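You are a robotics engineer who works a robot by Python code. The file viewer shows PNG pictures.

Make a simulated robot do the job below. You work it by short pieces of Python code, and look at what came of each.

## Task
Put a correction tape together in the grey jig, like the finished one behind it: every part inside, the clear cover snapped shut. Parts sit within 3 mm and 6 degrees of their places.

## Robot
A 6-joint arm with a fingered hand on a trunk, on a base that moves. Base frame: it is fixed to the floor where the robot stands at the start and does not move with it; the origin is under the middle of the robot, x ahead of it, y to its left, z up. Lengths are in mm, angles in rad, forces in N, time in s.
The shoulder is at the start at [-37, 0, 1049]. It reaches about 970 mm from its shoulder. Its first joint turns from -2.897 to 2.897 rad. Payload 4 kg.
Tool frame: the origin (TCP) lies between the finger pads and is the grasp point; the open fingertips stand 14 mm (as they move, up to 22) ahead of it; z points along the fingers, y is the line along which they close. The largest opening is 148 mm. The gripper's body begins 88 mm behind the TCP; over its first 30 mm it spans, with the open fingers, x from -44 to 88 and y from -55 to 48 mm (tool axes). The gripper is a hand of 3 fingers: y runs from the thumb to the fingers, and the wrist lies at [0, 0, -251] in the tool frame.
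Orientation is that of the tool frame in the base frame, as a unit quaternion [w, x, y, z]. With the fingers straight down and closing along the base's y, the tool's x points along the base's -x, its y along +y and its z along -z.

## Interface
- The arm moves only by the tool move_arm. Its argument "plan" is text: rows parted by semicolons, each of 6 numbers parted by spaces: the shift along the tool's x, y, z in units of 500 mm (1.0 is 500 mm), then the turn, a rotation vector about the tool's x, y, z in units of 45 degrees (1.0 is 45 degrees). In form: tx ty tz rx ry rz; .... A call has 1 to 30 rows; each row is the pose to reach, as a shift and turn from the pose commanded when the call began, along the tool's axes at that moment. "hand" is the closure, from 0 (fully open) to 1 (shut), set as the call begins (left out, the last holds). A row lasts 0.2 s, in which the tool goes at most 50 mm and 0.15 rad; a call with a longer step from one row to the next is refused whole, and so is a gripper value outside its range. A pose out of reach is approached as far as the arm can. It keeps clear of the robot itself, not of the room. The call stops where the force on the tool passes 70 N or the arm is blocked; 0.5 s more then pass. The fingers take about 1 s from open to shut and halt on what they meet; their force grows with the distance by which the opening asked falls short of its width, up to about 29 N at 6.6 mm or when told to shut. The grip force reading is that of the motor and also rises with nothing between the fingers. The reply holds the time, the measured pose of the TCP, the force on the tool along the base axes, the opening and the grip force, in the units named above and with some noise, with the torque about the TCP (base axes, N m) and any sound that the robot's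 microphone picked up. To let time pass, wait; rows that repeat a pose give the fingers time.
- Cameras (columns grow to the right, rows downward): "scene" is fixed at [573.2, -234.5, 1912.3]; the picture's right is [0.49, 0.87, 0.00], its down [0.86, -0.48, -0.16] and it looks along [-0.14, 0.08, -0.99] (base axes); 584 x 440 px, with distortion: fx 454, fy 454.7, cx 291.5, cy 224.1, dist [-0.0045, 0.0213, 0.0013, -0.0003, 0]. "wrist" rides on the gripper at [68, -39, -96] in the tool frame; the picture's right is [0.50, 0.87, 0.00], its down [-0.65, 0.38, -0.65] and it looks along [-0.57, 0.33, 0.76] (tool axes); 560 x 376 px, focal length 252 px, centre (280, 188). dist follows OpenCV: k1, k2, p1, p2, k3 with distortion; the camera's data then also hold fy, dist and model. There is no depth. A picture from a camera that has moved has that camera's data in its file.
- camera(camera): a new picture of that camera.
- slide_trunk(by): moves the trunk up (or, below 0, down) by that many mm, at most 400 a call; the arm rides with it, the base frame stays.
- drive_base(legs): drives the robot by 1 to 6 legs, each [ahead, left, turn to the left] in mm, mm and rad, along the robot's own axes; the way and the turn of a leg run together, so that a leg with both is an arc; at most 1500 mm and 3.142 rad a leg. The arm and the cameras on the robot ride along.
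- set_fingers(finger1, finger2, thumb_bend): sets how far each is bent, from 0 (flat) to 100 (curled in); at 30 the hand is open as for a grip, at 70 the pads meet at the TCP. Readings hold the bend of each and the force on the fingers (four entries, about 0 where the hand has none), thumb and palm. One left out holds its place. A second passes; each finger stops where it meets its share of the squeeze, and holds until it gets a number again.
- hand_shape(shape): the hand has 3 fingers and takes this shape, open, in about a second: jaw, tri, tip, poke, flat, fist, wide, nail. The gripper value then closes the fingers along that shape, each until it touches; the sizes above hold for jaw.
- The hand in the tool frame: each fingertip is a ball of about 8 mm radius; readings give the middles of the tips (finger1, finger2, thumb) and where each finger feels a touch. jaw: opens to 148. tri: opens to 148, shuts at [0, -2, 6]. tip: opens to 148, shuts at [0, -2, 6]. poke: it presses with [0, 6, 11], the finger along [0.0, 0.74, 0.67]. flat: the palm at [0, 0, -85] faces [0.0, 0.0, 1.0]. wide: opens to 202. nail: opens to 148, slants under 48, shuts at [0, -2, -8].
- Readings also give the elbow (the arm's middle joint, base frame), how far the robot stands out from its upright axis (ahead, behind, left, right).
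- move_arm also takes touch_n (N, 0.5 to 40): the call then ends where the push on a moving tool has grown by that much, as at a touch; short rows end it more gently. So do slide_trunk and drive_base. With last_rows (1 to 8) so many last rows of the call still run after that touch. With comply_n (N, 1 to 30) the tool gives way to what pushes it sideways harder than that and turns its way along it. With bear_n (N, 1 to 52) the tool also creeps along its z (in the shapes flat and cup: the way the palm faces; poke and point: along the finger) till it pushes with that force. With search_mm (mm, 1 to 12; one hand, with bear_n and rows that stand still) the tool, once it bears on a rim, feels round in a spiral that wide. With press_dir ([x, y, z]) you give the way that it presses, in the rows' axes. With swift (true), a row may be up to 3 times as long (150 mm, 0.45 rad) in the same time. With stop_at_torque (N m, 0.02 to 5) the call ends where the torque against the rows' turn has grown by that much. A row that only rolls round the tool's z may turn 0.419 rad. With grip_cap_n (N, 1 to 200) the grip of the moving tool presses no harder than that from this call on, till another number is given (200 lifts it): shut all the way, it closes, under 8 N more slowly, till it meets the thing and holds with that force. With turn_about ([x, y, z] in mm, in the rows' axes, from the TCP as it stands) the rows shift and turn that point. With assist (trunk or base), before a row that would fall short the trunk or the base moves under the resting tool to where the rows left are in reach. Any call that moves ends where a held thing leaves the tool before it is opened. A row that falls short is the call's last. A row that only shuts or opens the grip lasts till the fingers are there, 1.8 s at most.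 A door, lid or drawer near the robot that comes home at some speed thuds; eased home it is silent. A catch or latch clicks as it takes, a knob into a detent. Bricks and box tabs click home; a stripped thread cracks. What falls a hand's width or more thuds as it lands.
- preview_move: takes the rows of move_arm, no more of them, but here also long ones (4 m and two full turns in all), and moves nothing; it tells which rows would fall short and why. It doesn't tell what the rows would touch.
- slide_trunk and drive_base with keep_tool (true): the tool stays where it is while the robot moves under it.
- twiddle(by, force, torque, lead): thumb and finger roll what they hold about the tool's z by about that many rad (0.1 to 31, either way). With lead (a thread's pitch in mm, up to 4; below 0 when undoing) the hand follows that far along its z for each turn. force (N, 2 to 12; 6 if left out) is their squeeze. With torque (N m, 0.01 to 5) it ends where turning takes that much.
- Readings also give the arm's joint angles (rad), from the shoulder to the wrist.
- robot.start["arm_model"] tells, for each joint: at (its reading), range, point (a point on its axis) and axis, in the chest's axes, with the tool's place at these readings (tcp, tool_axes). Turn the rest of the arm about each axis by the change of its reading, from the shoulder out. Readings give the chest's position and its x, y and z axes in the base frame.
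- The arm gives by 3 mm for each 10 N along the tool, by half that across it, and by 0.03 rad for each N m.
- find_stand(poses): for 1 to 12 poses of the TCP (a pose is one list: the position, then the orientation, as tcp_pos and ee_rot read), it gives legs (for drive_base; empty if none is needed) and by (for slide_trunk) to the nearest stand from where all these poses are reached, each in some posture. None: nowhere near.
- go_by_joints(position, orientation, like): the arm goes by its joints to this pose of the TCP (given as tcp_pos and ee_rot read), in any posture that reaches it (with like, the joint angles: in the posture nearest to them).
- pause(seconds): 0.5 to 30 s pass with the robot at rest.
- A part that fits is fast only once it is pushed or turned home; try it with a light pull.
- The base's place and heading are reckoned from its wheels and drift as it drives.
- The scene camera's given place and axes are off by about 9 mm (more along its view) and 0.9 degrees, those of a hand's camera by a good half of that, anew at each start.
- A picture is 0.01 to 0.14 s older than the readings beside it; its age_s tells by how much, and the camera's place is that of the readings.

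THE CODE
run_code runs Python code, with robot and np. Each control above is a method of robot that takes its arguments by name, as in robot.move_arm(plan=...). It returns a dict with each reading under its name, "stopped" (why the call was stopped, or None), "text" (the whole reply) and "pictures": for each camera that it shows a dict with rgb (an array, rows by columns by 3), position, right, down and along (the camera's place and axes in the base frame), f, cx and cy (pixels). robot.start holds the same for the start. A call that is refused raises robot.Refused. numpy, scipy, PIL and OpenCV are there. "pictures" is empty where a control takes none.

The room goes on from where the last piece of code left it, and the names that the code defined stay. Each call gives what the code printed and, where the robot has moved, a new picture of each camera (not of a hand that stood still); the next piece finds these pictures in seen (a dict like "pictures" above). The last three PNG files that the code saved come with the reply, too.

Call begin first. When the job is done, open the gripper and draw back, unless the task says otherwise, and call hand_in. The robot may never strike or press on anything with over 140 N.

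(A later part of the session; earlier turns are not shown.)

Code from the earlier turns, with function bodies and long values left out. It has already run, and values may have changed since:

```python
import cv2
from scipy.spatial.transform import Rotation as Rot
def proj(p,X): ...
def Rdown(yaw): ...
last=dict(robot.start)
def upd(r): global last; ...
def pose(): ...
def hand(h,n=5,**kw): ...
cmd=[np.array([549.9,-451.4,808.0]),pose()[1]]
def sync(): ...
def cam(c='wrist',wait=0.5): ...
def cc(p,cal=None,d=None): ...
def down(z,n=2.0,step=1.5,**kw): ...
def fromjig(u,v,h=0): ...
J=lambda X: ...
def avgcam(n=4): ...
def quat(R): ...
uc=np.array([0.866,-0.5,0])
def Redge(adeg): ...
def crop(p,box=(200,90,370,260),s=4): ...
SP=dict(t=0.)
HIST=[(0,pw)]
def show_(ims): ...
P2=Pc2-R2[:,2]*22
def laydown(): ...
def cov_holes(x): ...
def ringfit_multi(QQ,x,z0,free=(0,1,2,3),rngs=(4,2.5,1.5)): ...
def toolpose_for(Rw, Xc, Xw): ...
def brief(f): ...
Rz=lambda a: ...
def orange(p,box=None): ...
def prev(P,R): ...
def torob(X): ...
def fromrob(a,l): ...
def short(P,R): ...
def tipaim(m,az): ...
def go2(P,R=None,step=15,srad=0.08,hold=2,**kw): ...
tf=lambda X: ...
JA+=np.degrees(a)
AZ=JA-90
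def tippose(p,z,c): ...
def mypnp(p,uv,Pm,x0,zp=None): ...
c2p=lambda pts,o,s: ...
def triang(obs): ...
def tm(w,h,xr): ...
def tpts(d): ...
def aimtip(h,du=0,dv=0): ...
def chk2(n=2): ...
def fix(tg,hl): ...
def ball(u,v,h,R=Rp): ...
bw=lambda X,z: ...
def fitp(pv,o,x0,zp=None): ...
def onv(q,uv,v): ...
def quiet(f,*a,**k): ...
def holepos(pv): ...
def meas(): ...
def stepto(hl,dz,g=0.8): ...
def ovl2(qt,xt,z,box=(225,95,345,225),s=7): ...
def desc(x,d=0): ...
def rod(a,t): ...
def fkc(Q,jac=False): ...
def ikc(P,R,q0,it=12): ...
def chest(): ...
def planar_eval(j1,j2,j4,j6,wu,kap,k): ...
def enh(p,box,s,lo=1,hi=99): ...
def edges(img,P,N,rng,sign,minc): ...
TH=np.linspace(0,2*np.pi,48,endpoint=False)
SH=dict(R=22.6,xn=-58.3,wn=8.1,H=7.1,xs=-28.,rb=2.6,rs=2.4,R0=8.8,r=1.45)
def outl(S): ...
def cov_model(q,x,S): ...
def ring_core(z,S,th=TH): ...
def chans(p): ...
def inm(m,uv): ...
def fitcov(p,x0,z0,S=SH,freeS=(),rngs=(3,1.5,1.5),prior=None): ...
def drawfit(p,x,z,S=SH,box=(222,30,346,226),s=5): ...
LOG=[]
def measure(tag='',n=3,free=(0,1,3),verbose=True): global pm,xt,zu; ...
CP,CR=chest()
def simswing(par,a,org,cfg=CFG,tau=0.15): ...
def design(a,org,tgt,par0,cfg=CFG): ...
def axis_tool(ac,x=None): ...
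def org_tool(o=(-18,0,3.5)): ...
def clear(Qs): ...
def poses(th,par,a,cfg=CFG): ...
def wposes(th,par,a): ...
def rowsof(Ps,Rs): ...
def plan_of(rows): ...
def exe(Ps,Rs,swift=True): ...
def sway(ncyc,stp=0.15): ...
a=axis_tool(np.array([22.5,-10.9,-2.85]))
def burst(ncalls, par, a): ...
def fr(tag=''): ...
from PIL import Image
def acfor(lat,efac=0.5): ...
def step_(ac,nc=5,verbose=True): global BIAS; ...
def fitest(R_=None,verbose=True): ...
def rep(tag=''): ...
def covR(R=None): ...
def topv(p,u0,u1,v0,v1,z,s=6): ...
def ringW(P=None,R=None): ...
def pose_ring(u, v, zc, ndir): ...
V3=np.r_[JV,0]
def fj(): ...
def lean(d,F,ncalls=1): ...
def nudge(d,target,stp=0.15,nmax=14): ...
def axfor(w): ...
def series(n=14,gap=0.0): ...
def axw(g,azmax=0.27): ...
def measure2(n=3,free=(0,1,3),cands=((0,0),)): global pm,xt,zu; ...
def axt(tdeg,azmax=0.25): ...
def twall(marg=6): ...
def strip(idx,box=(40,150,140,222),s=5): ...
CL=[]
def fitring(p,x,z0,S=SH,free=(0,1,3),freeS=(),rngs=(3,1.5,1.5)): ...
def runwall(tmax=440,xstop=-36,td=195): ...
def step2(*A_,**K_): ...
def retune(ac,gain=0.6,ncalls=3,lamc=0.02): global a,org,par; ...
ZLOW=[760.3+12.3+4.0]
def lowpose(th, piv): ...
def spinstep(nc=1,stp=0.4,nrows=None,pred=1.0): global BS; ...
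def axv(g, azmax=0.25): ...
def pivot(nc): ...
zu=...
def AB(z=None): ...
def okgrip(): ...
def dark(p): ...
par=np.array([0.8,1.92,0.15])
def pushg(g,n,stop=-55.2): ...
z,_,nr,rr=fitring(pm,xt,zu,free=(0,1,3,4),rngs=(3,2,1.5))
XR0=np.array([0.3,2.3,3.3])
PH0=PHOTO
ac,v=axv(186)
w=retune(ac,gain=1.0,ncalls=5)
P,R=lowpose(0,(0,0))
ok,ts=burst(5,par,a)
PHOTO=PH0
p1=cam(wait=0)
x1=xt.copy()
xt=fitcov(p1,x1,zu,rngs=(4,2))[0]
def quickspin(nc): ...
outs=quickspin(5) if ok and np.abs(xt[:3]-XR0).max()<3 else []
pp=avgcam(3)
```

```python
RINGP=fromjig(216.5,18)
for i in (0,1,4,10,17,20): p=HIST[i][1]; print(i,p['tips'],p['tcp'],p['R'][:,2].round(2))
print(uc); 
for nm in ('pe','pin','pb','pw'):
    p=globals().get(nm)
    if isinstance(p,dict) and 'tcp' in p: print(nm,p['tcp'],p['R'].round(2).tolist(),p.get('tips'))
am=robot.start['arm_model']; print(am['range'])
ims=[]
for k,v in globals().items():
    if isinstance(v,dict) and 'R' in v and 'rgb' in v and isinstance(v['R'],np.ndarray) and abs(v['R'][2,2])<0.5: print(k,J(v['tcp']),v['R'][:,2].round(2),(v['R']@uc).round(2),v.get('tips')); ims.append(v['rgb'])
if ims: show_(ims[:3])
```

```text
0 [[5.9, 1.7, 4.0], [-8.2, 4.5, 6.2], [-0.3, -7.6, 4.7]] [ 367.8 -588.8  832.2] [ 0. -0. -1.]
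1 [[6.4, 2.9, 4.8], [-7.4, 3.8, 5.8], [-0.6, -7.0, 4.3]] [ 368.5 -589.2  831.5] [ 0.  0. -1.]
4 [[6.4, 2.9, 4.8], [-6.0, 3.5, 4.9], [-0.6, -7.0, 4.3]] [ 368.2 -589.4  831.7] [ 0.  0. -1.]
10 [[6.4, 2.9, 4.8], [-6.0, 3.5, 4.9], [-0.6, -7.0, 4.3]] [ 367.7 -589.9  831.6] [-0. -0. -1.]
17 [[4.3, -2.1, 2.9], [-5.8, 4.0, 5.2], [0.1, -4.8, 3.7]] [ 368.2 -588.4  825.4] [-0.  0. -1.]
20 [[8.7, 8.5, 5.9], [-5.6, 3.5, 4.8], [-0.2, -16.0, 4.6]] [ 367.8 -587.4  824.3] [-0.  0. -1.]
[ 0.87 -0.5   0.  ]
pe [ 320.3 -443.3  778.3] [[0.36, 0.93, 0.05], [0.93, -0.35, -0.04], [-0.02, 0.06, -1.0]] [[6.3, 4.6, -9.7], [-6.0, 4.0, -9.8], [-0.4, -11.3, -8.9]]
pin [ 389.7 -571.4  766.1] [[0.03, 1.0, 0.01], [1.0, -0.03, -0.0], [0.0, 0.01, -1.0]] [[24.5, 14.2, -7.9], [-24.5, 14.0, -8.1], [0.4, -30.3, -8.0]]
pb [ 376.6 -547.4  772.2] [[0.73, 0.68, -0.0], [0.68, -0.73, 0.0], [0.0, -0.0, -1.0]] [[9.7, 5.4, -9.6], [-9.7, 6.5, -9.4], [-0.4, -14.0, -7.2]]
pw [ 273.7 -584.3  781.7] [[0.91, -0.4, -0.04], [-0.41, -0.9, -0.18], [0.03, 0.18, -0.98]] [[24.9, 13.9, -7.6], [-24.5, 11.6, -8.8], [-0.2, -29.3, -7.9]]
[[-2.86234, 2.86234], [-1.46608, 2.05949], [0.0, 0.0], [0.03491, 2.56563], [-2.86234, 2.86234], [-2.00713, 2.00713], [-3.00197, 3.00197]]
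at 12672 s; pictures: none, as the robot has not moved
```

```python
def jp(u,v,z): X=fromjig(u,v); X[2]=z; return X
ROLL=Rot.from_rotvec([0,0,np.pi]).as_matrix()
def ps7(P,R): return [float(e) for e in P]+quat(R)
for u in (-230,-190,-150,170):
    for da in (0,-15,-30,15):
        Ru=Redge(AZ+da); Rd=Ru@ROLL; dirv=Ru[:,2]
        Pq=jp(u,120,764); poses_=[ps7(Pq,Rd),ps7(Pq-60*dirv,Rd),ps7(Pq,Ru),ps7(Pq-60*dirv,Ru),ps7(Pq+[0,0,40],Rd),ps7(jp(u,70,775),Rdown(AZ))]
        r=robot.find_stand(poses=poses_); print(u,da,r['text'][:160].replace('\n',' | '))
```

```text
-230 0 legs: [] | by: 0.0
-230 -15 legs: [] | by: 100.0
-230 -30 legs: [[0.0, 75.0, 0.0]] | by: 0.0
-230 15 legs: [] | by: 0.0
-190 0 legs: [] | by: 0.0
-190 -15 legs: [[0.0, 75.0, 0.0]] | by: 0.0
-190 -30 legs: [[0.0, 150.0, 0.0]] | by: 0.0
-190 15 legs: [] | by: 0.0
-150 0 legs: [] | by: 100.0
-150 -15 legs: [[75.0, 75.0, 0.0]] | by: 0.0
-150 -30 legs: [[75.0, 150.0, 0.0]] | by: 0.0
-150 15 legs: [] | by: 0.0
170 0 legs: [[-150.0, -150.0, 0.0]] | by: 0.0
170 -15 legs: [[-75.0, -75.0, 0.0]] | by: 100.0
170 -30 legs: [[0.0, -75.0, 0.0]] | by: 0.0
170 15 legs: [[-150.0, -225.0, 0.0]] | by: 0.0
at 12672 s; pictures: scene, wrist
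```

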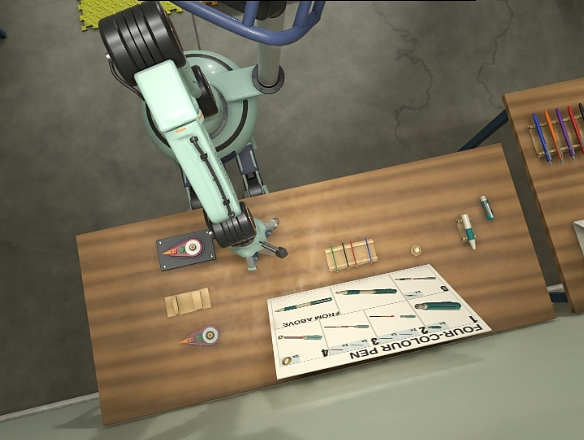

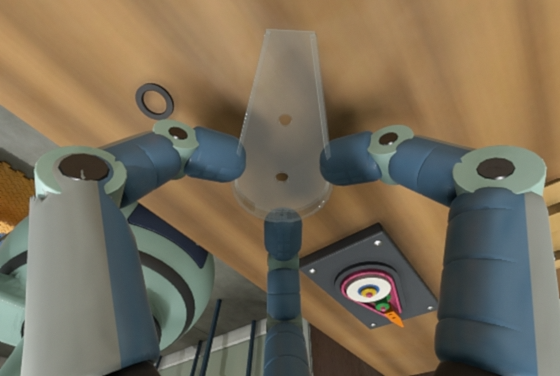

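```python
zu=np.array([-200,0,0,0,0.]); 
def mcov(n=3,x0=None,rngs=(4,2,1.5,1.5)):
    global xt,pm
    pm=avgcam(n); xt,_,nc,rc=fitcov(pm,xt if x0 is None else x0,zu,rngs=rngs); print('in hand',xt[:3].round(2),np.degrees(xt[3:]).round(1),nc,round(rc,2)); return xt
mcov(x0=np.r_[2.2,3.6,2.7,np.radians([-151.5,-4,5])])
def covpose(u,v,z,nose):
    # flipped cover level, big hole over (u,v), underside at z, nose heading (deg, base)
    return toolpose_for(Rot.from_rotvec([0,0,np.radians(nose+180)]).as_matrix(),[0,0,0],jp(u,v,z))
upd(robot.pause(seconds=0.5)); sync(); go2([cmd[0][0],cmd[0][1],850],step=10)
P,R=covpose(60,-10,853,JA+30); go2(P,R,step=20,srad=0.1); print(last['joint angles'])
P,R=covpose(-205,55,853,JA+90); go2(P,R,step=20,srad=0.1); print(last['joint angles'])
P,R=covpose(-205,55,800,JA+90); go2(P,R,step=10); pp=avgcam(3); print(last['joint angles'])
Image.fromarray(topv(pp,-290,-110,10,130,760.3,s=6)).save('edge.png')
```

```text
in hand [2.56 4.01 2.85] [-152.1   -3.2    4. ] [65, 24, 24] 0.36
[0.127, -0.159, 0.0, 2.185, 0.112, 0.96, -0.22]
[0.846, 0.028, 0.0, 2.035, 0.113, 0.979, -1.972]
[0.822, 0.108, 0.0, 2.105, 0.124, 0.827, -1.969]
at 12683 s; pictures: scene, wrist, edge.png
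```

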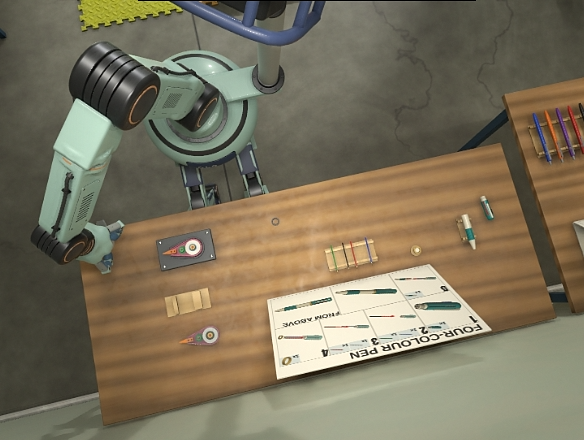

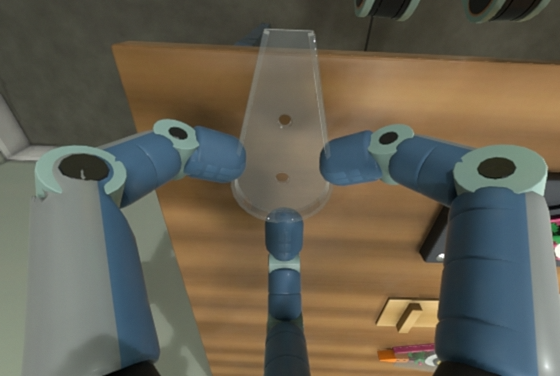

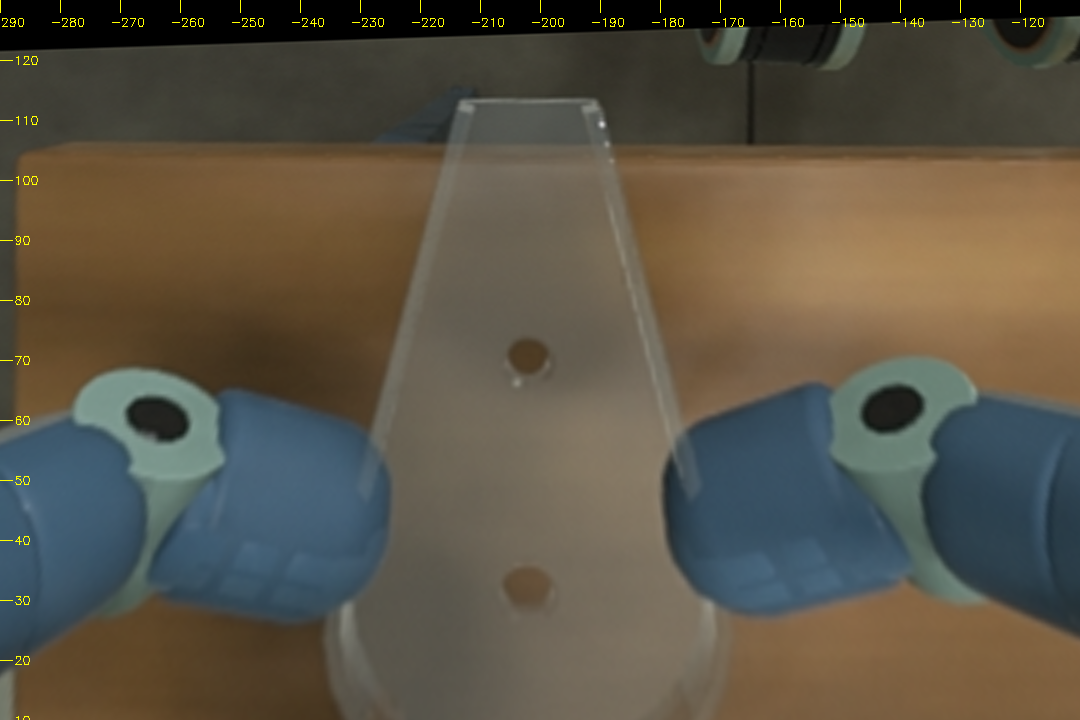

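```python
upd(robot.pause(seconds=0.5)); sync()
P,R=covpose(-205,74.5,772,JA+90); go2(P,R,step=6); upd(robot.pause(seconds=0.5)); sync(); go2(P,R,step=2)
down(754,1.5,0.6); upd(robot.pause(seconds=0.5)); print(fj(),last['finger forces']); mcov(2); im0=crop(pm,(180,0,390,260),3)
hand(0.64,8); print(last['fingertips'],last['finger forces']); p1=avgcam(2)
sync(); go2(cmd[0]+[0,0,4],step=1); go2(cmd[0]+[0,0,45],step=8); pp=avgcam(3)
show_([im0,crop(p1,(180,0,390,260),3)]); Image.fromarray(topv(pp,-290,-110,10,150,760.3,s=6)).save('edge.png')
```

```text
down: [205.1, -560.1, 761.1] [-0.3, 0.0, 0.3] stopped in row 14: the force on the tool changed by as much as was asked; the commanded pose now lies on the row's line, as far along as the tool got
[-0.21 -0.17  0.96] [3.4, 2.7, 0.0, 0.1, 3.6, 0.0]
in hand [2.9  4.14 3.57] [-151.5   -3.6    4.3] [54, 24, 24] 0.25
[[29.8, 17.1, -5.1], [-29.5, 16.6, -5.5], [0.4, -35.2, -5.5]] [0.0, 12.5, 0.1, 0.0, 0.1, 0.0]
at 12698 s; pictures: scene, wrist, s2.png, edge.png
```

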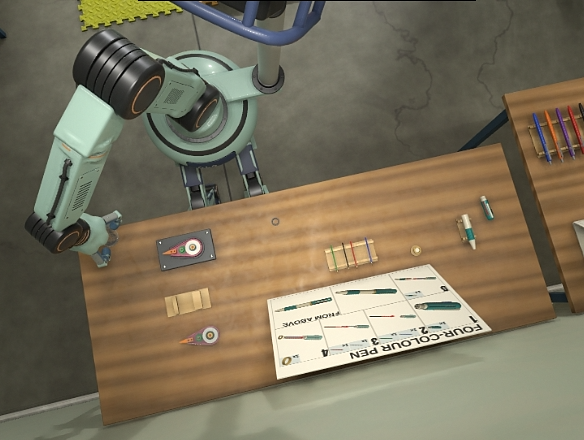

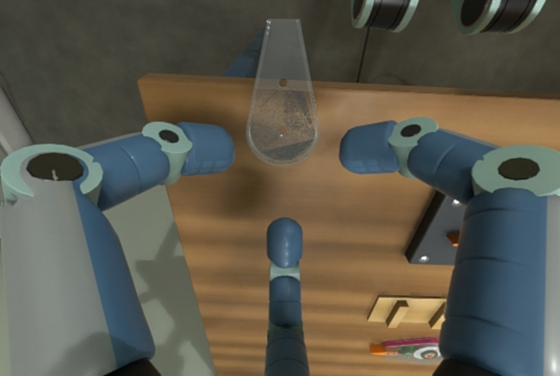

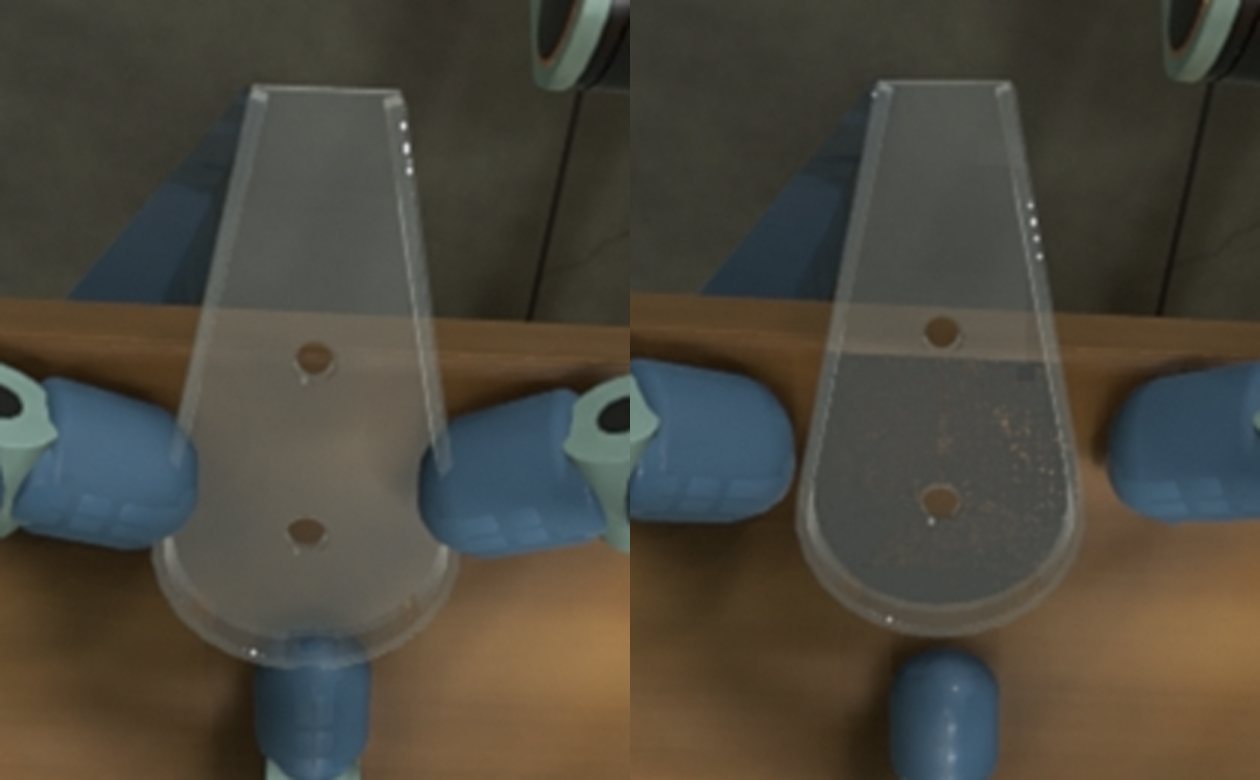

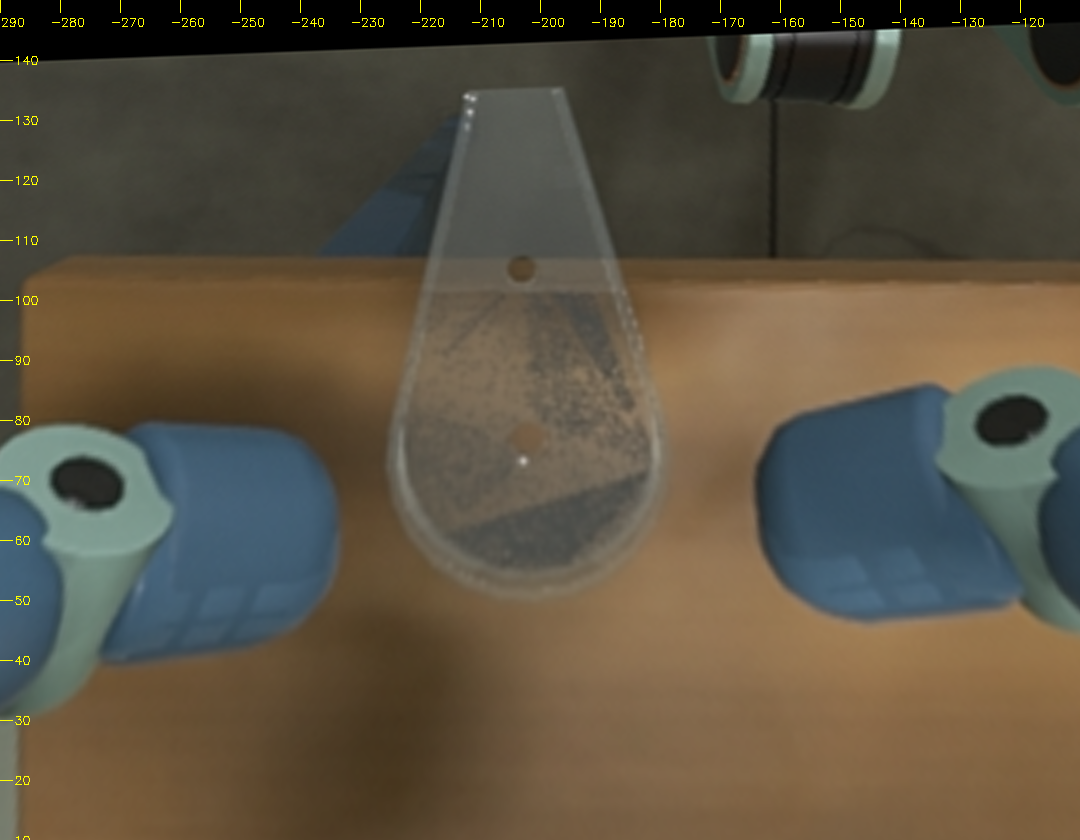

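```python
upd(robot.pause(seconds=0.5)); sync(); go2(cmd[0]+[0,0,60],step=12)
upd(robot.hand_shape(shape='tip')); hand(0.72,8); print(last['fingertips'],last['gripper_width']); sync()
CA=JA+92.0; RD=Redge(CA+180)@ROLL; RU=Redge(CA+180)
print(np.degrees(Rot.from_matrix(cmd[1].T@RD).as_rotvec()).round(1))
P1=jp(-204,190,860); go2(P1,step=15); print(last['joint angles'],prev(P1,RD))
go2(P1,RD,srad=0.08); print(last['joint angles'],last['elbow']); P2=jp(-205,185,760); print(prev(P2,RD))
go2(P2,RD,step=10); print(last['joint angles'],J(pose()[0]))
```

```text
[[25.3, 14.7, 6.0], [-24.8, 14.2, 6.0], [0.0, -28.7, 6.1]] 41.7
[-47.8 -82.    0.6]
[1.203, -0.136, 0.0, 2.271, 0.161, 0.948, -2.365] would fall short: row 1 (row 1: joint 6 at its end (1 is at the shoulder); short by 1.0 mm and 1.239 rad; another posture of the arm reaches the last pose; with assist the robot looks for a place from which the rows are in reach)
fingertips at the last pose, as now bent (base frame): [[103.0, -504.0, 846.0], [96.0, -529.0, 889.0], [90.0, -553.0, 846.0]]
Traceback (most recent call last):
  File "code414", line 6, in <module>
    go2(P1,RD,srad=0.08); print(last['joint angles'],last['elbow']); P2=jp(-205,185,760); print(prev(P2,RD))
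    ~~~^^^^^^^^^^^^^^^^^
  File "code286", line 15, in go2
    r=run(rows+[rows[-1]]*(hold if k1==n else 0),**kw)
  File "code26", line 11, in run
    if not t.startswith('every'): raise Halt('preview: '+t)
                                  ^^^^^^^^^^^^^^^^^^^^^^^^^
Halt: preview: would fall short: row 6, 7, 8, 9, 10, 11, 12, 13, 14, 15, 16, 17, 18, 19, 20, 21, 22, 23 (row 6: joint 6 at its end (1 is at the shoulder); short by 1.0 mm and 0.07 rad; another posture of the arm reaches the last pose; with assist the robot looks for a place from which the rows are in reach)
fingertips at the last pose, as now bent (base frame): [[103.0, -504.0, 846.0], [96.0, -529.0, 889.0], [90.0, -553.0, 846.0]]
at 12707 s; pictures: scene, wrist
```

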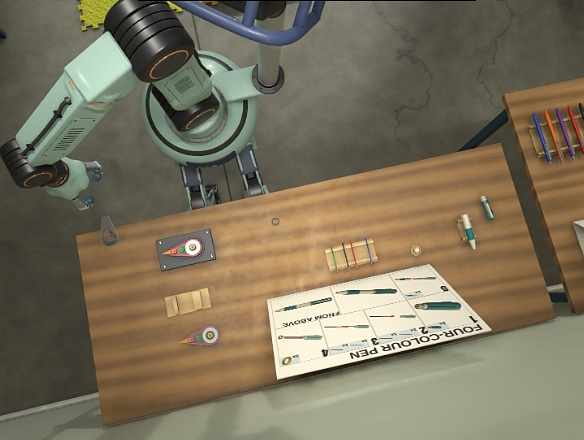

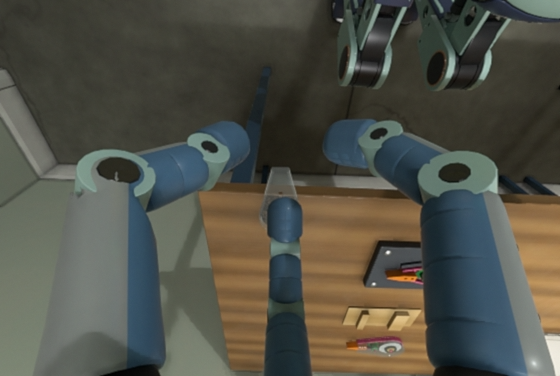

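```python
def ikpath(way,q0=None,n=12):
    q=np.array(last['joint angles'] if q0 is None else q0,float); P0,R0=cmd[0].copy(),cmd[1].copy()
    for P,R in way:
        rv=Rot.from_matrix(R0.T@R).as_rotvec(); qs=[]
        for i in range(1,n+1):
            q=ikc((CR.T@(P0+(P-P0)*i/n-CP))[None],(CR.T@R0@Rot.from_rotvec(rv*i/n).as_matrix())[None],q[None].copy())[0]; qs.append(q)
        print(J(P),q.round(2),np.min(qs,0).round(2)[3:],np.max(qs,0).round(2)[3:]); P0,R0=P,R
def rz(a): return Rot.from_rotvec([0,0,np.radians(a)]).as_matrix()
R1=cmd[1]@rz(100); R2=cmd[1]@rz(179)
ikpath([(P1,R1),(P1,R2),(P1,RU),(P1,RU@rz(90)),(P1,RD),(jp(-205,185,760),RD),(jp(-203,122,760),RD),(jp(-203,122,880),RD),(jp(-203,0,880),RD),(jp(-203,0,880),RU@rz(90)),(jp(-203,0,880),RU),(jp(-203,115,768),RU)])
```

```text
[-204.  190.  860.] [ 1.21 -0.14  0.    2.28  0.16  0.94 -0.62] [ 2.28  0.16  0.94 -2.22] [ 2.28  0.16  0.94 -0.62]
[-204.  190.  860.] [ 1.21 -0.14  0.    2.28  0.16  0.94  0.76] [ 2.28  0.16  0.94 -0.51] [2.28 0.16 0.94 0.76]
[-204.  190.  860.] [ 1.91  0.7   0.    2.45  1.2   1.8  -1.06] [ 2.32  0.34  0.93 -1.06] [2.49 1.2  1.8  0.54]
[-204.  190.  860.] [1.91 0.7  0.   2.45 1.2  1.8  0.51] [ 2.45  1.2   1.8  -0.93] [2.45 1.2  1.8  0.51]
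[-204.  190.  860.] [1.91 0.7  0.   2.45 1.2  1.8  2.08] [2.45 1.2  1.8  0.64] [2.45 1.2  1.8  2.08]
[-205.  185.  760.] [1.82 1.02 0.   2.35 1.25 1.73 1.87] [2.35 1.2  1.73 1.87] [2.45 1.25 1.79 2.06]
[-203.  122.  760.] [1.62 0.97 0.   2.41 1.45 1.78 1.85] [2.36 1.26 1.74 1.85] [2.41 1.45 1.78 1.86]
[-203.  122.  880.] [1.71 0.57 0.   2.52 1.42 1.81 2.14] [2.42 1.42 1.78 1.86] [2.52 1.44 1.81 2.14]
[-203.    0.  880.] [1.3  0.48 0.   2.51 1.84 1.76 2.24] [2.51 1.45 1.76 2.14] [2.53 1.84 1.81 2.24]
[-203.    0.  880.] [1.3  0.48 0.   2.5  1.84 1.76 0.67] [2.5  1.84 1.76 0.67] [2.51 1.84 1.76 2.11]
[-203.    0.  880.] [ 1.3   0.48  0.    2.51  1.84  1.76 -0.9 ] [ 2.5   1.84  1.76 -0.9 ] [2.51 1.84 1.76 0.54]
[-203.  115.  768.] [ 1.6   0.94  0.    2.42  1.47  1.78 -1.28] [ 2.42  1.47  1.77 -1.28] [ 2.51  1.81  1.81 -0.94]
at 12707 s; pictures: none, as the robot has not moved
```

```python
go2(P1,R1,srad=0.13,hold=0); go2(P1,R2,srad=0.13); go2(P1,RU,srad=0.07); print(last['joint angles'],last['elbow'])
go2(P1,RU@rz(90),srad=0.13,hold=0); go2(P1,RD,srad=0.13); upd(robot.pause(seconds=0.5)); sync()
go2(jp(-205,185,760),RD,step=10); upd(robot.pause(seconds=0.5)); sync(); go2(jp(-205,185,760),RD,step=3); print(last['joint angles'],J(pose()[0]))
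hand(0.80,8); print(last['fingertips'],last['gripper_width']); pp=avgcam(3)
def covpts_w(hole,nose,z0,flip=True):
    Rw=rz(nose+180); P,N=outl(SH); out=[]
    for h in (0,1.6,7.1): out.append(np.c_[P,np.full(len(P),h)])
    for cx,r in ((0,2.7),(-27.3,2.15)): out.append(np.c_[cx+r*np.cos(TH[::3]),r*np.sin(TH[::3]),np.zeros(len(TH[::3]))])
    X=np.vstack(out); 
    if not flip: X[:,2]=7.1-X[:,2]
    return X@Rw.T+jp(*hole,z0)
def over(p,X,box,s=5,g=1.5):
    im=np.clip(crop(p,box,s)*g,0,255).astype(np.uint8)
    for U in (proj(p,X)-box[:2]+.5)*s: cv2.circle(im,(int(U[0]*16),int(U[1]*16)),14,(0,255,255),-1,cv2.LINE_AA,4)
    return im
show_([over(pp,covpts_w((-202,77),CA,760.3),(200,40,370,200),6)])
```

```text
[1.908, 0.695, 0.0, 2.447, 1.204, 1.801, -1.051] [-54.4, -452.0, 1194.3]
[1.827, 1.014, 0.0, 2.353, 1.246, 1.735, 1.876] [-204.4  185.4  760.8]
[[19.0, 11.1, 5.5], [-19.6, 12.2, 6.2], [0.1, -21.9, 5.5]] 29.3
at 12731 s; pictures: scene, wrist, s3.png
```

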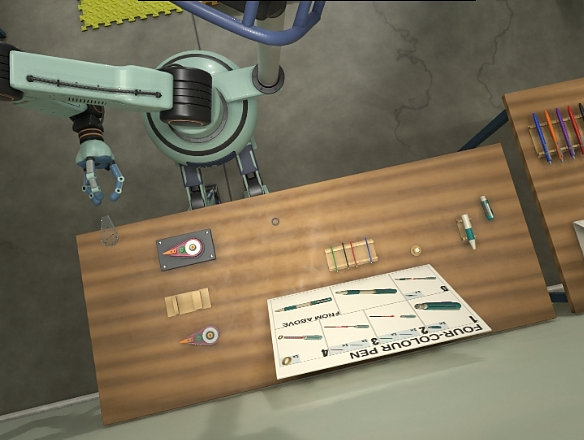

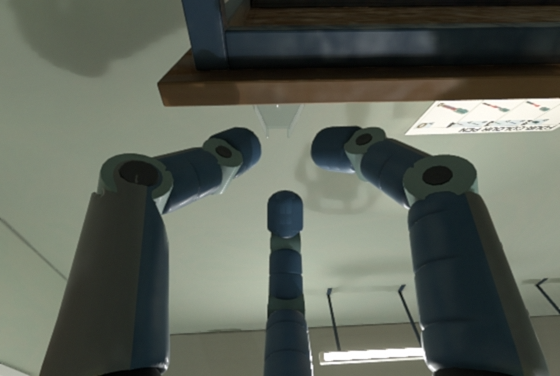

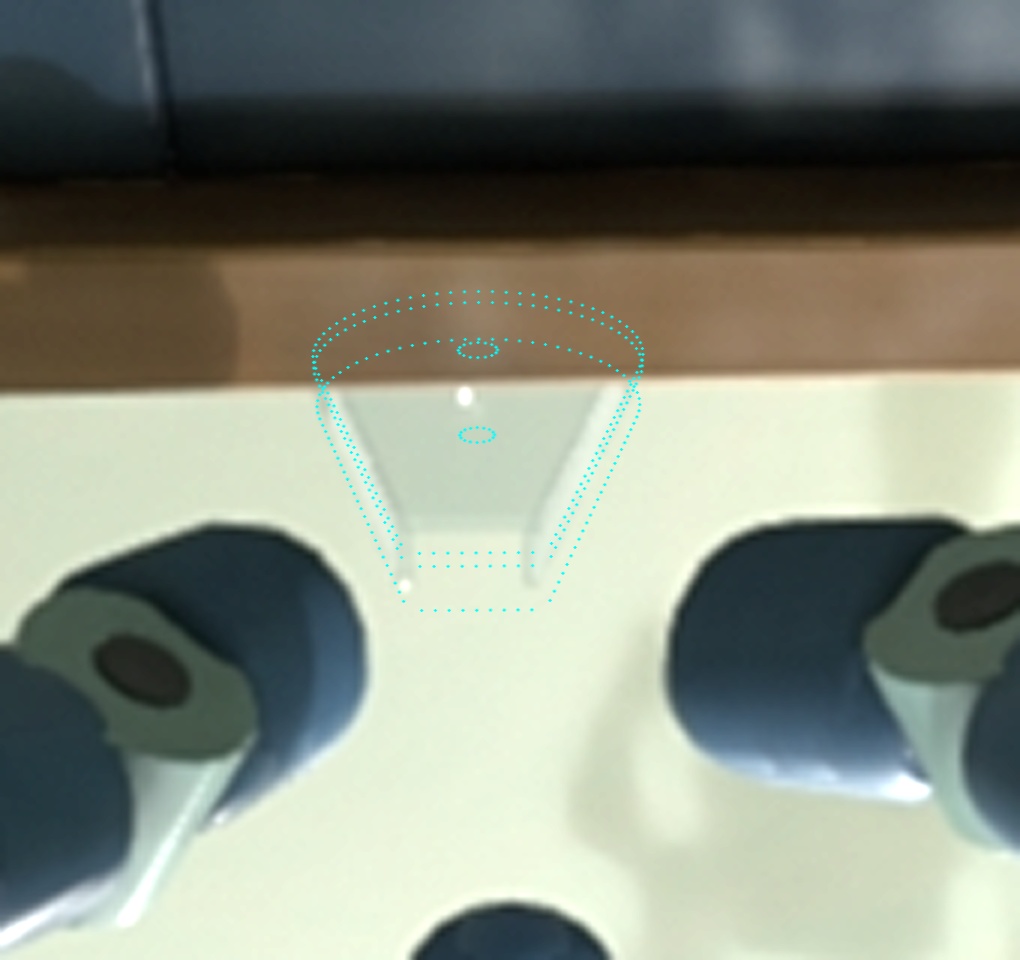

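```python
ims=[]; PV=[]
for v_,z_ in ((185,760),(152,758)):
    go2(jp(-205,v_,z_),RD,step=6); pp=avgcam(3); PV.append(pp); ims.append(over(cc(pp),covpts_w((-202,77),CA,760.3),(220,70,350,200),7)); print(J(pp['tcp']))
show_(ims)
```

```text
[-204.4  185.3  760.8]
[-205.5  153.1  758.9]
at 12735 s; pictures: scene, wrist, s4.png
```

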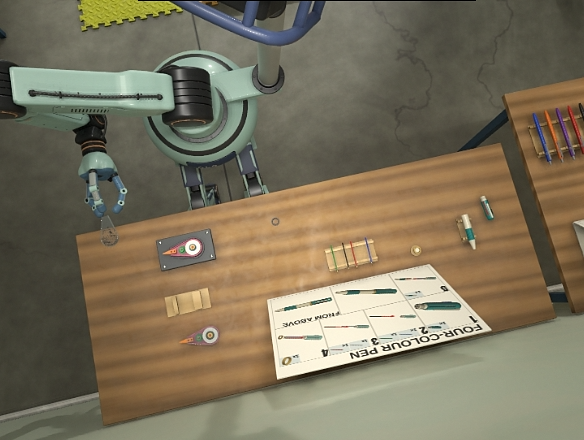

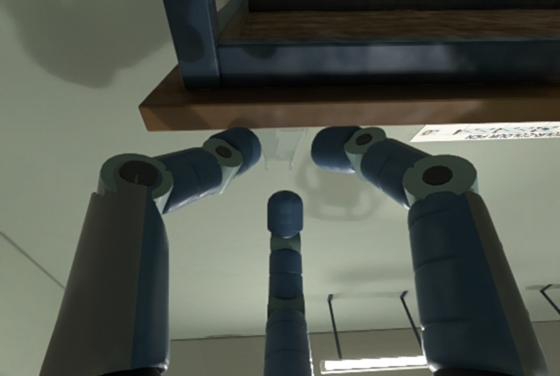

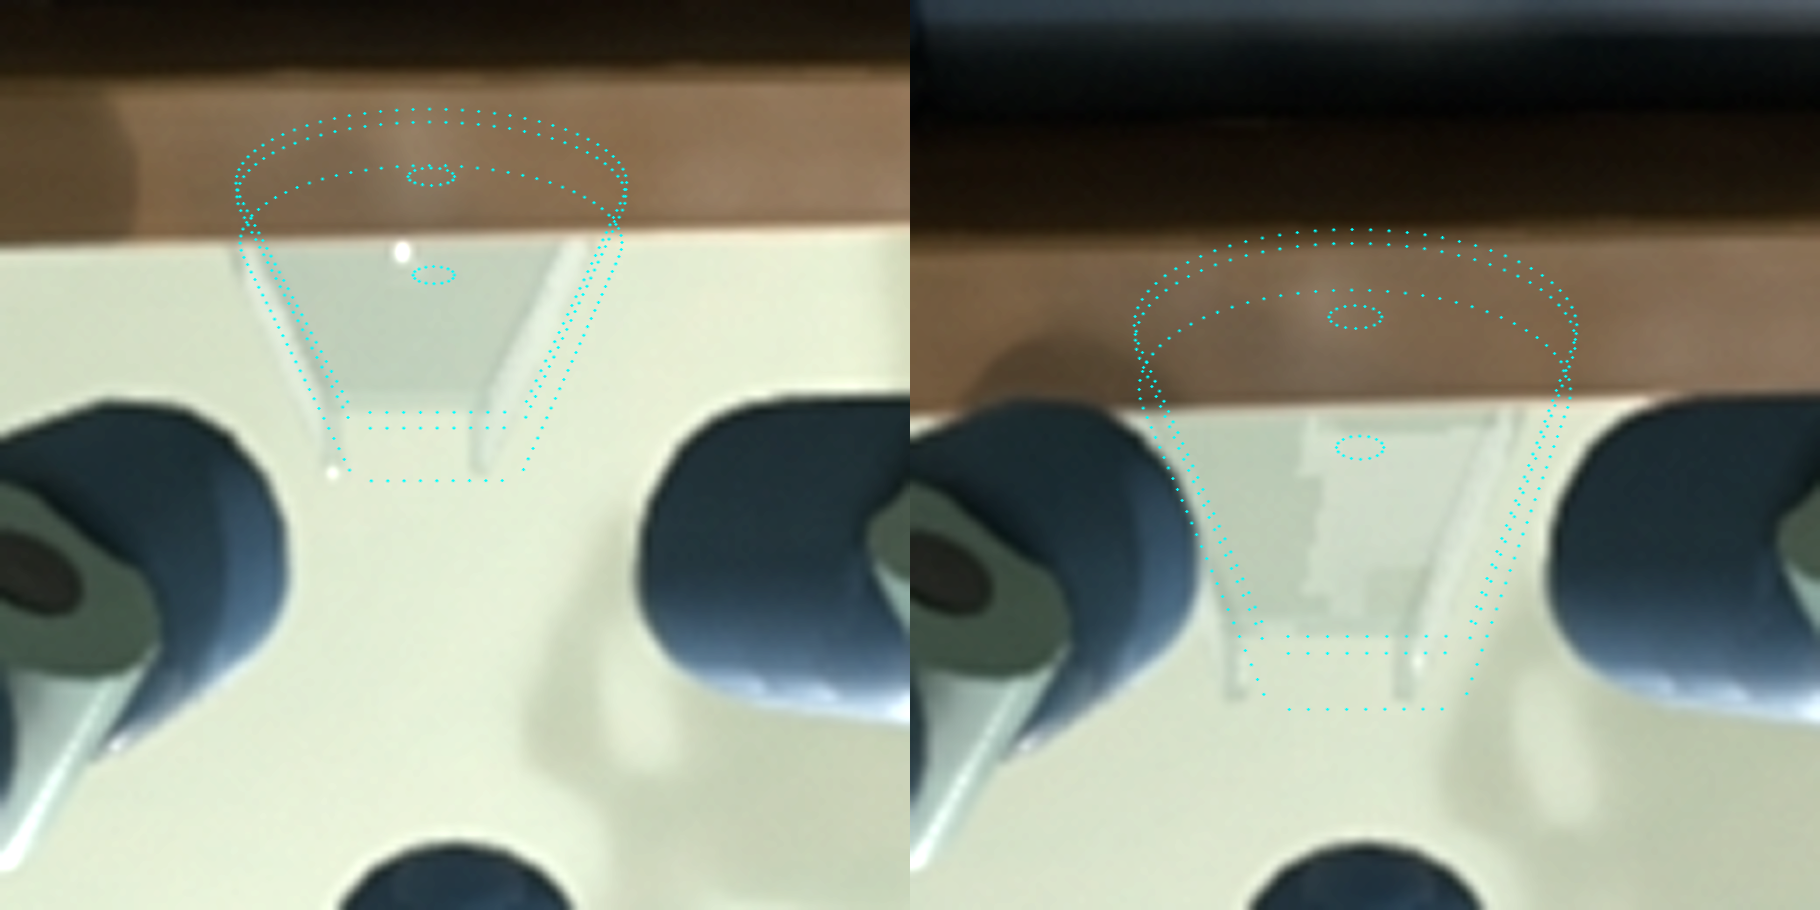

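```python
ims=[]
go2(jp(-209.2,152,758.5),RD,step=2); pp=avgcam(3); ims.append(over(cc(pp),covpts_w((-205.4,77),CA,760.3),(220,90,350,230),7))
r=go2(jp(-208.2,121,758.5),RD,step=2,touch_n=1.2,soft=True); print(r['stopped'],J(pose()[0]),r['finger forces']); pp=avgcam(3); ims.append(over(cc(pp),covpts_w((-205.4,77),CA,760.3),(220,90,350,230),7)); show_(ims)
```

```text
None [-207.   122.6  757.8] [0.1, 0.0, 0.0, 0.0, 0.0, 0.1]
at 12740 s; pictures: scene, wrist, s5.png
```

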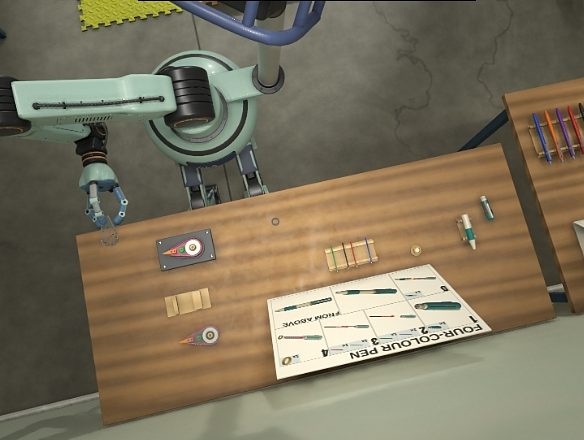

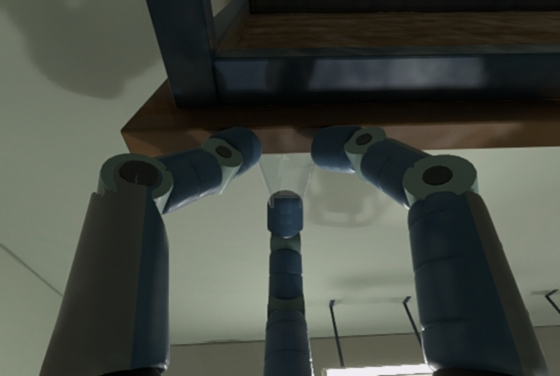

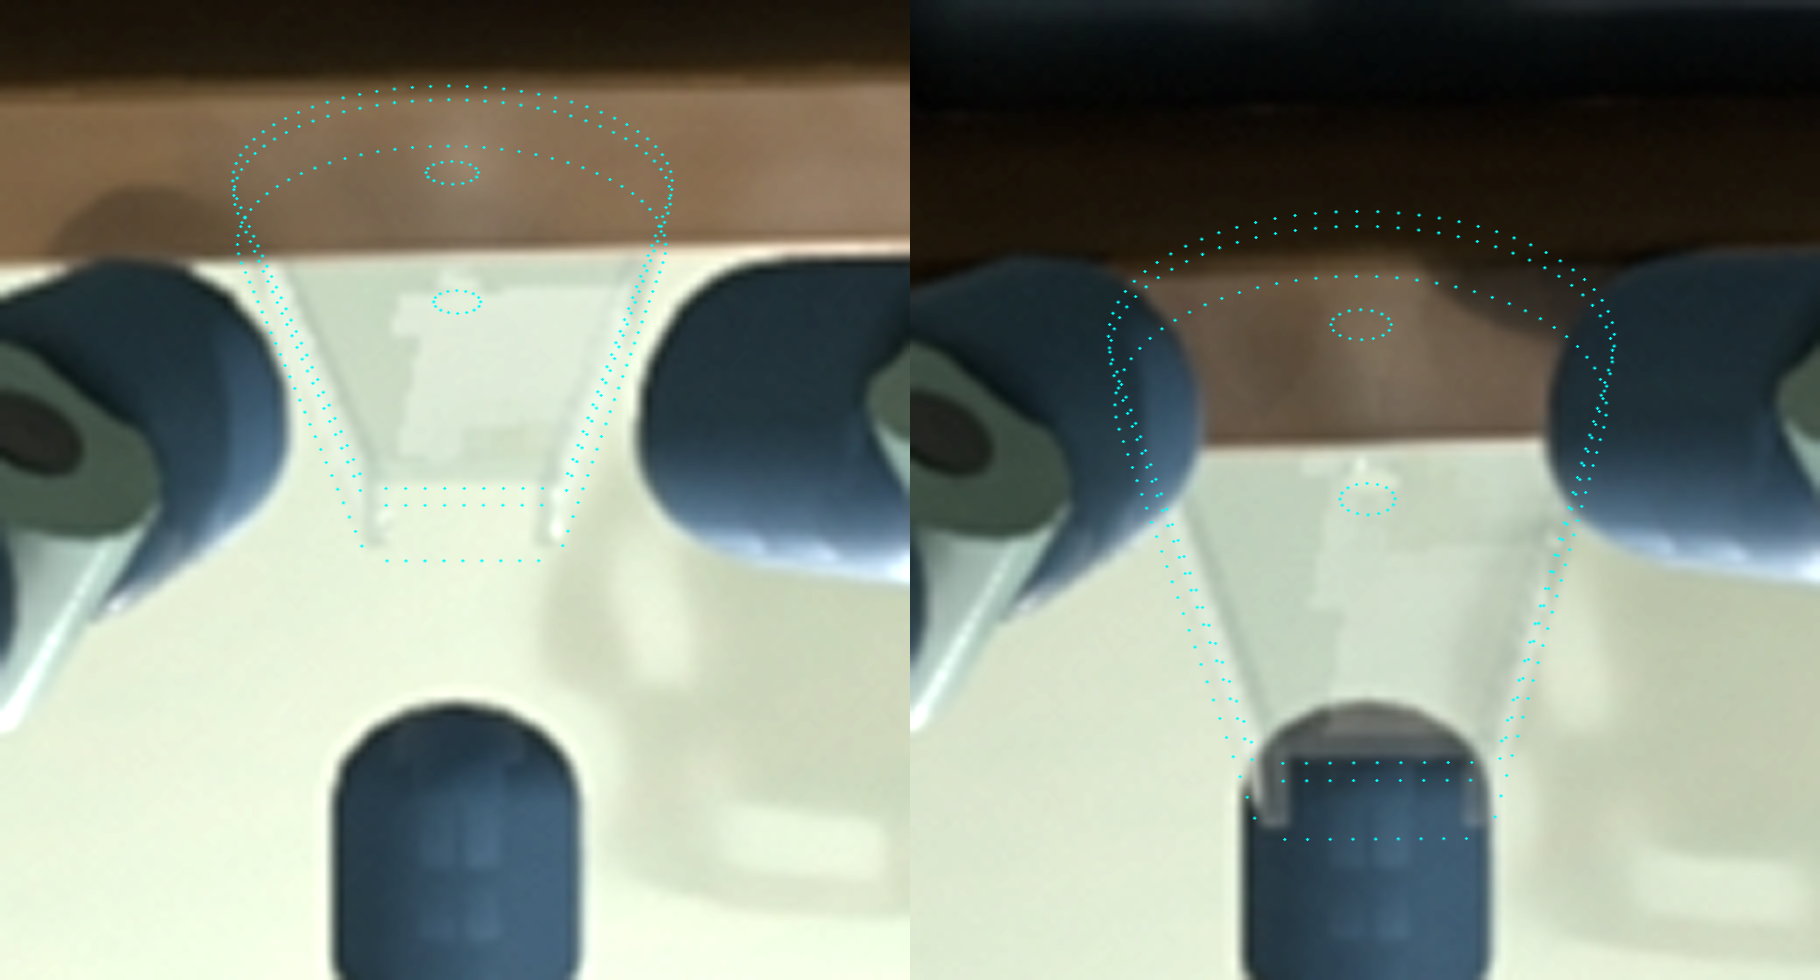

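```python
r=go2(cmd[0]-1.8*V3+[0,0,1.0],RD,step=0.6,touch_n=1.2,soft=True); print(r['stopped'],J(pose()[0]))
r=hand(0.88,6,grip_cap_n=5); print(r['fingertips'],r['finger forces']); p0=avgcam(2)
r=hand(1.0,10,grip_cap_n=5); print(r['fingertips'],r['finger forces'],r['touch'] if 'touch' in r else '',fj(),r['gripper_width']); pp=avgcam(3)
show_([np.clip(crop(p,(220,90,350,230),7)*1.5,0,255).astype(np.uint8) for p in (p0,pp)])
```

```text
None [-207.   119.6  759.3]
[[14.2, 8.3, 6.1], [-14.7, 8.0, 6.1], [0.4, -17.1, 5.5]] [0.0, 0.0, 0.1, 0.0, 0.0, 0.0]
[[7.7, 3.8, 5.6], [-8.6, 6.8, 5.9], [-0.2, -7.4, 5.7]] [0.0, 5.3, 0.0, 0.0, 0.0, 0.0] [None, [-3.6, 2.9, 6.2], None] [-0.01 -0.12  0.  ] 0.0
at 12747 s; pictures: scene, wrist, s6.png
```

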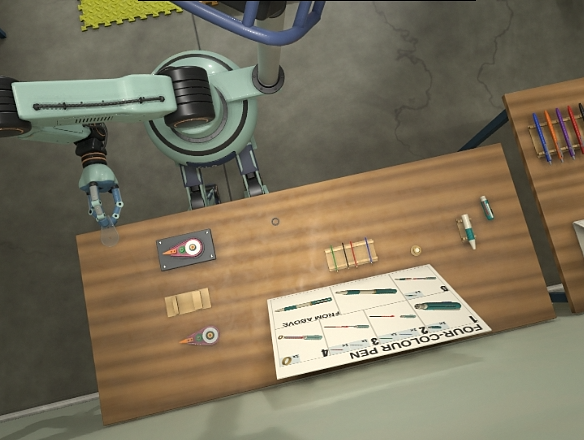

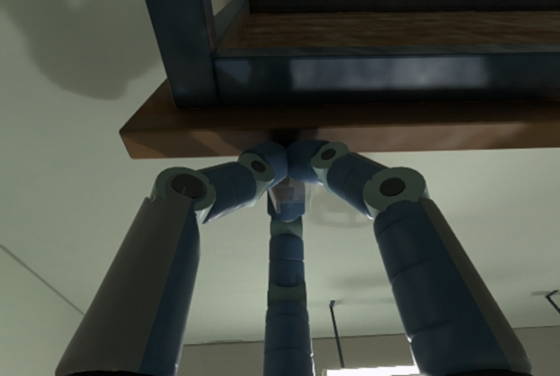

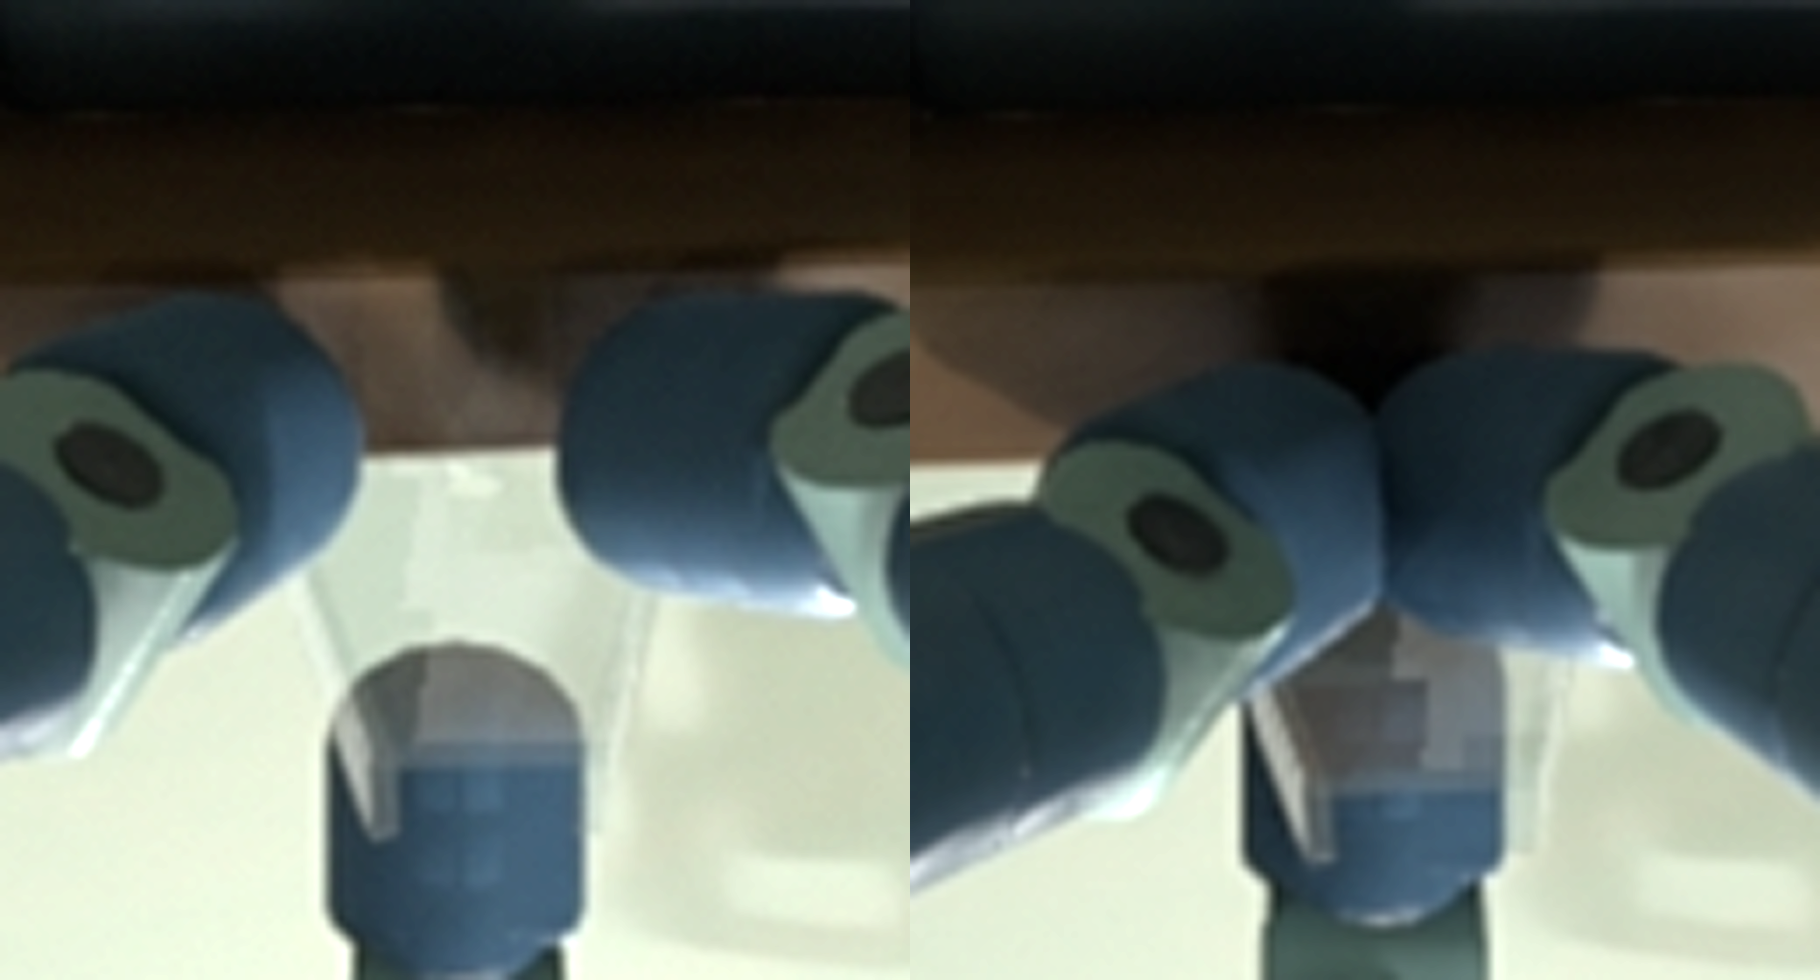

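```python
r=go2(cmd[0]+[0,0,6],RD,step=1,touch_n=2,soft=True); print(r['stopped'],r['finger forces'],fj()); p0=avgcam(2)
r=go2(cmd[0]+[0,0,24],RD,step=3,soft=True); print(r['stopped'],r['finger forces'],fj(),r['fingertips']); pp=avgcam(3)
show_([np.clip(crop(p,(200,70,370,240),5)*1.5,0,255).astype(np.uint8) for p in (p0,pp)])
```

```text
None [0.0, 5.4, 0.0, 0.0, 0.0, 0.1] [-0.14 -0.35  0.11]
None [0.0, 5.3, 0.0, 0.0, 0.0, 0.0] [ 0.15 -0.14  0.24] [[7.7, 3.8, 5.6], [-8.6, 6.8, 5.9], [-0.2, -7.4, 5.7]]
at 12752 s; pictures: scene, wrist, s0.png
```

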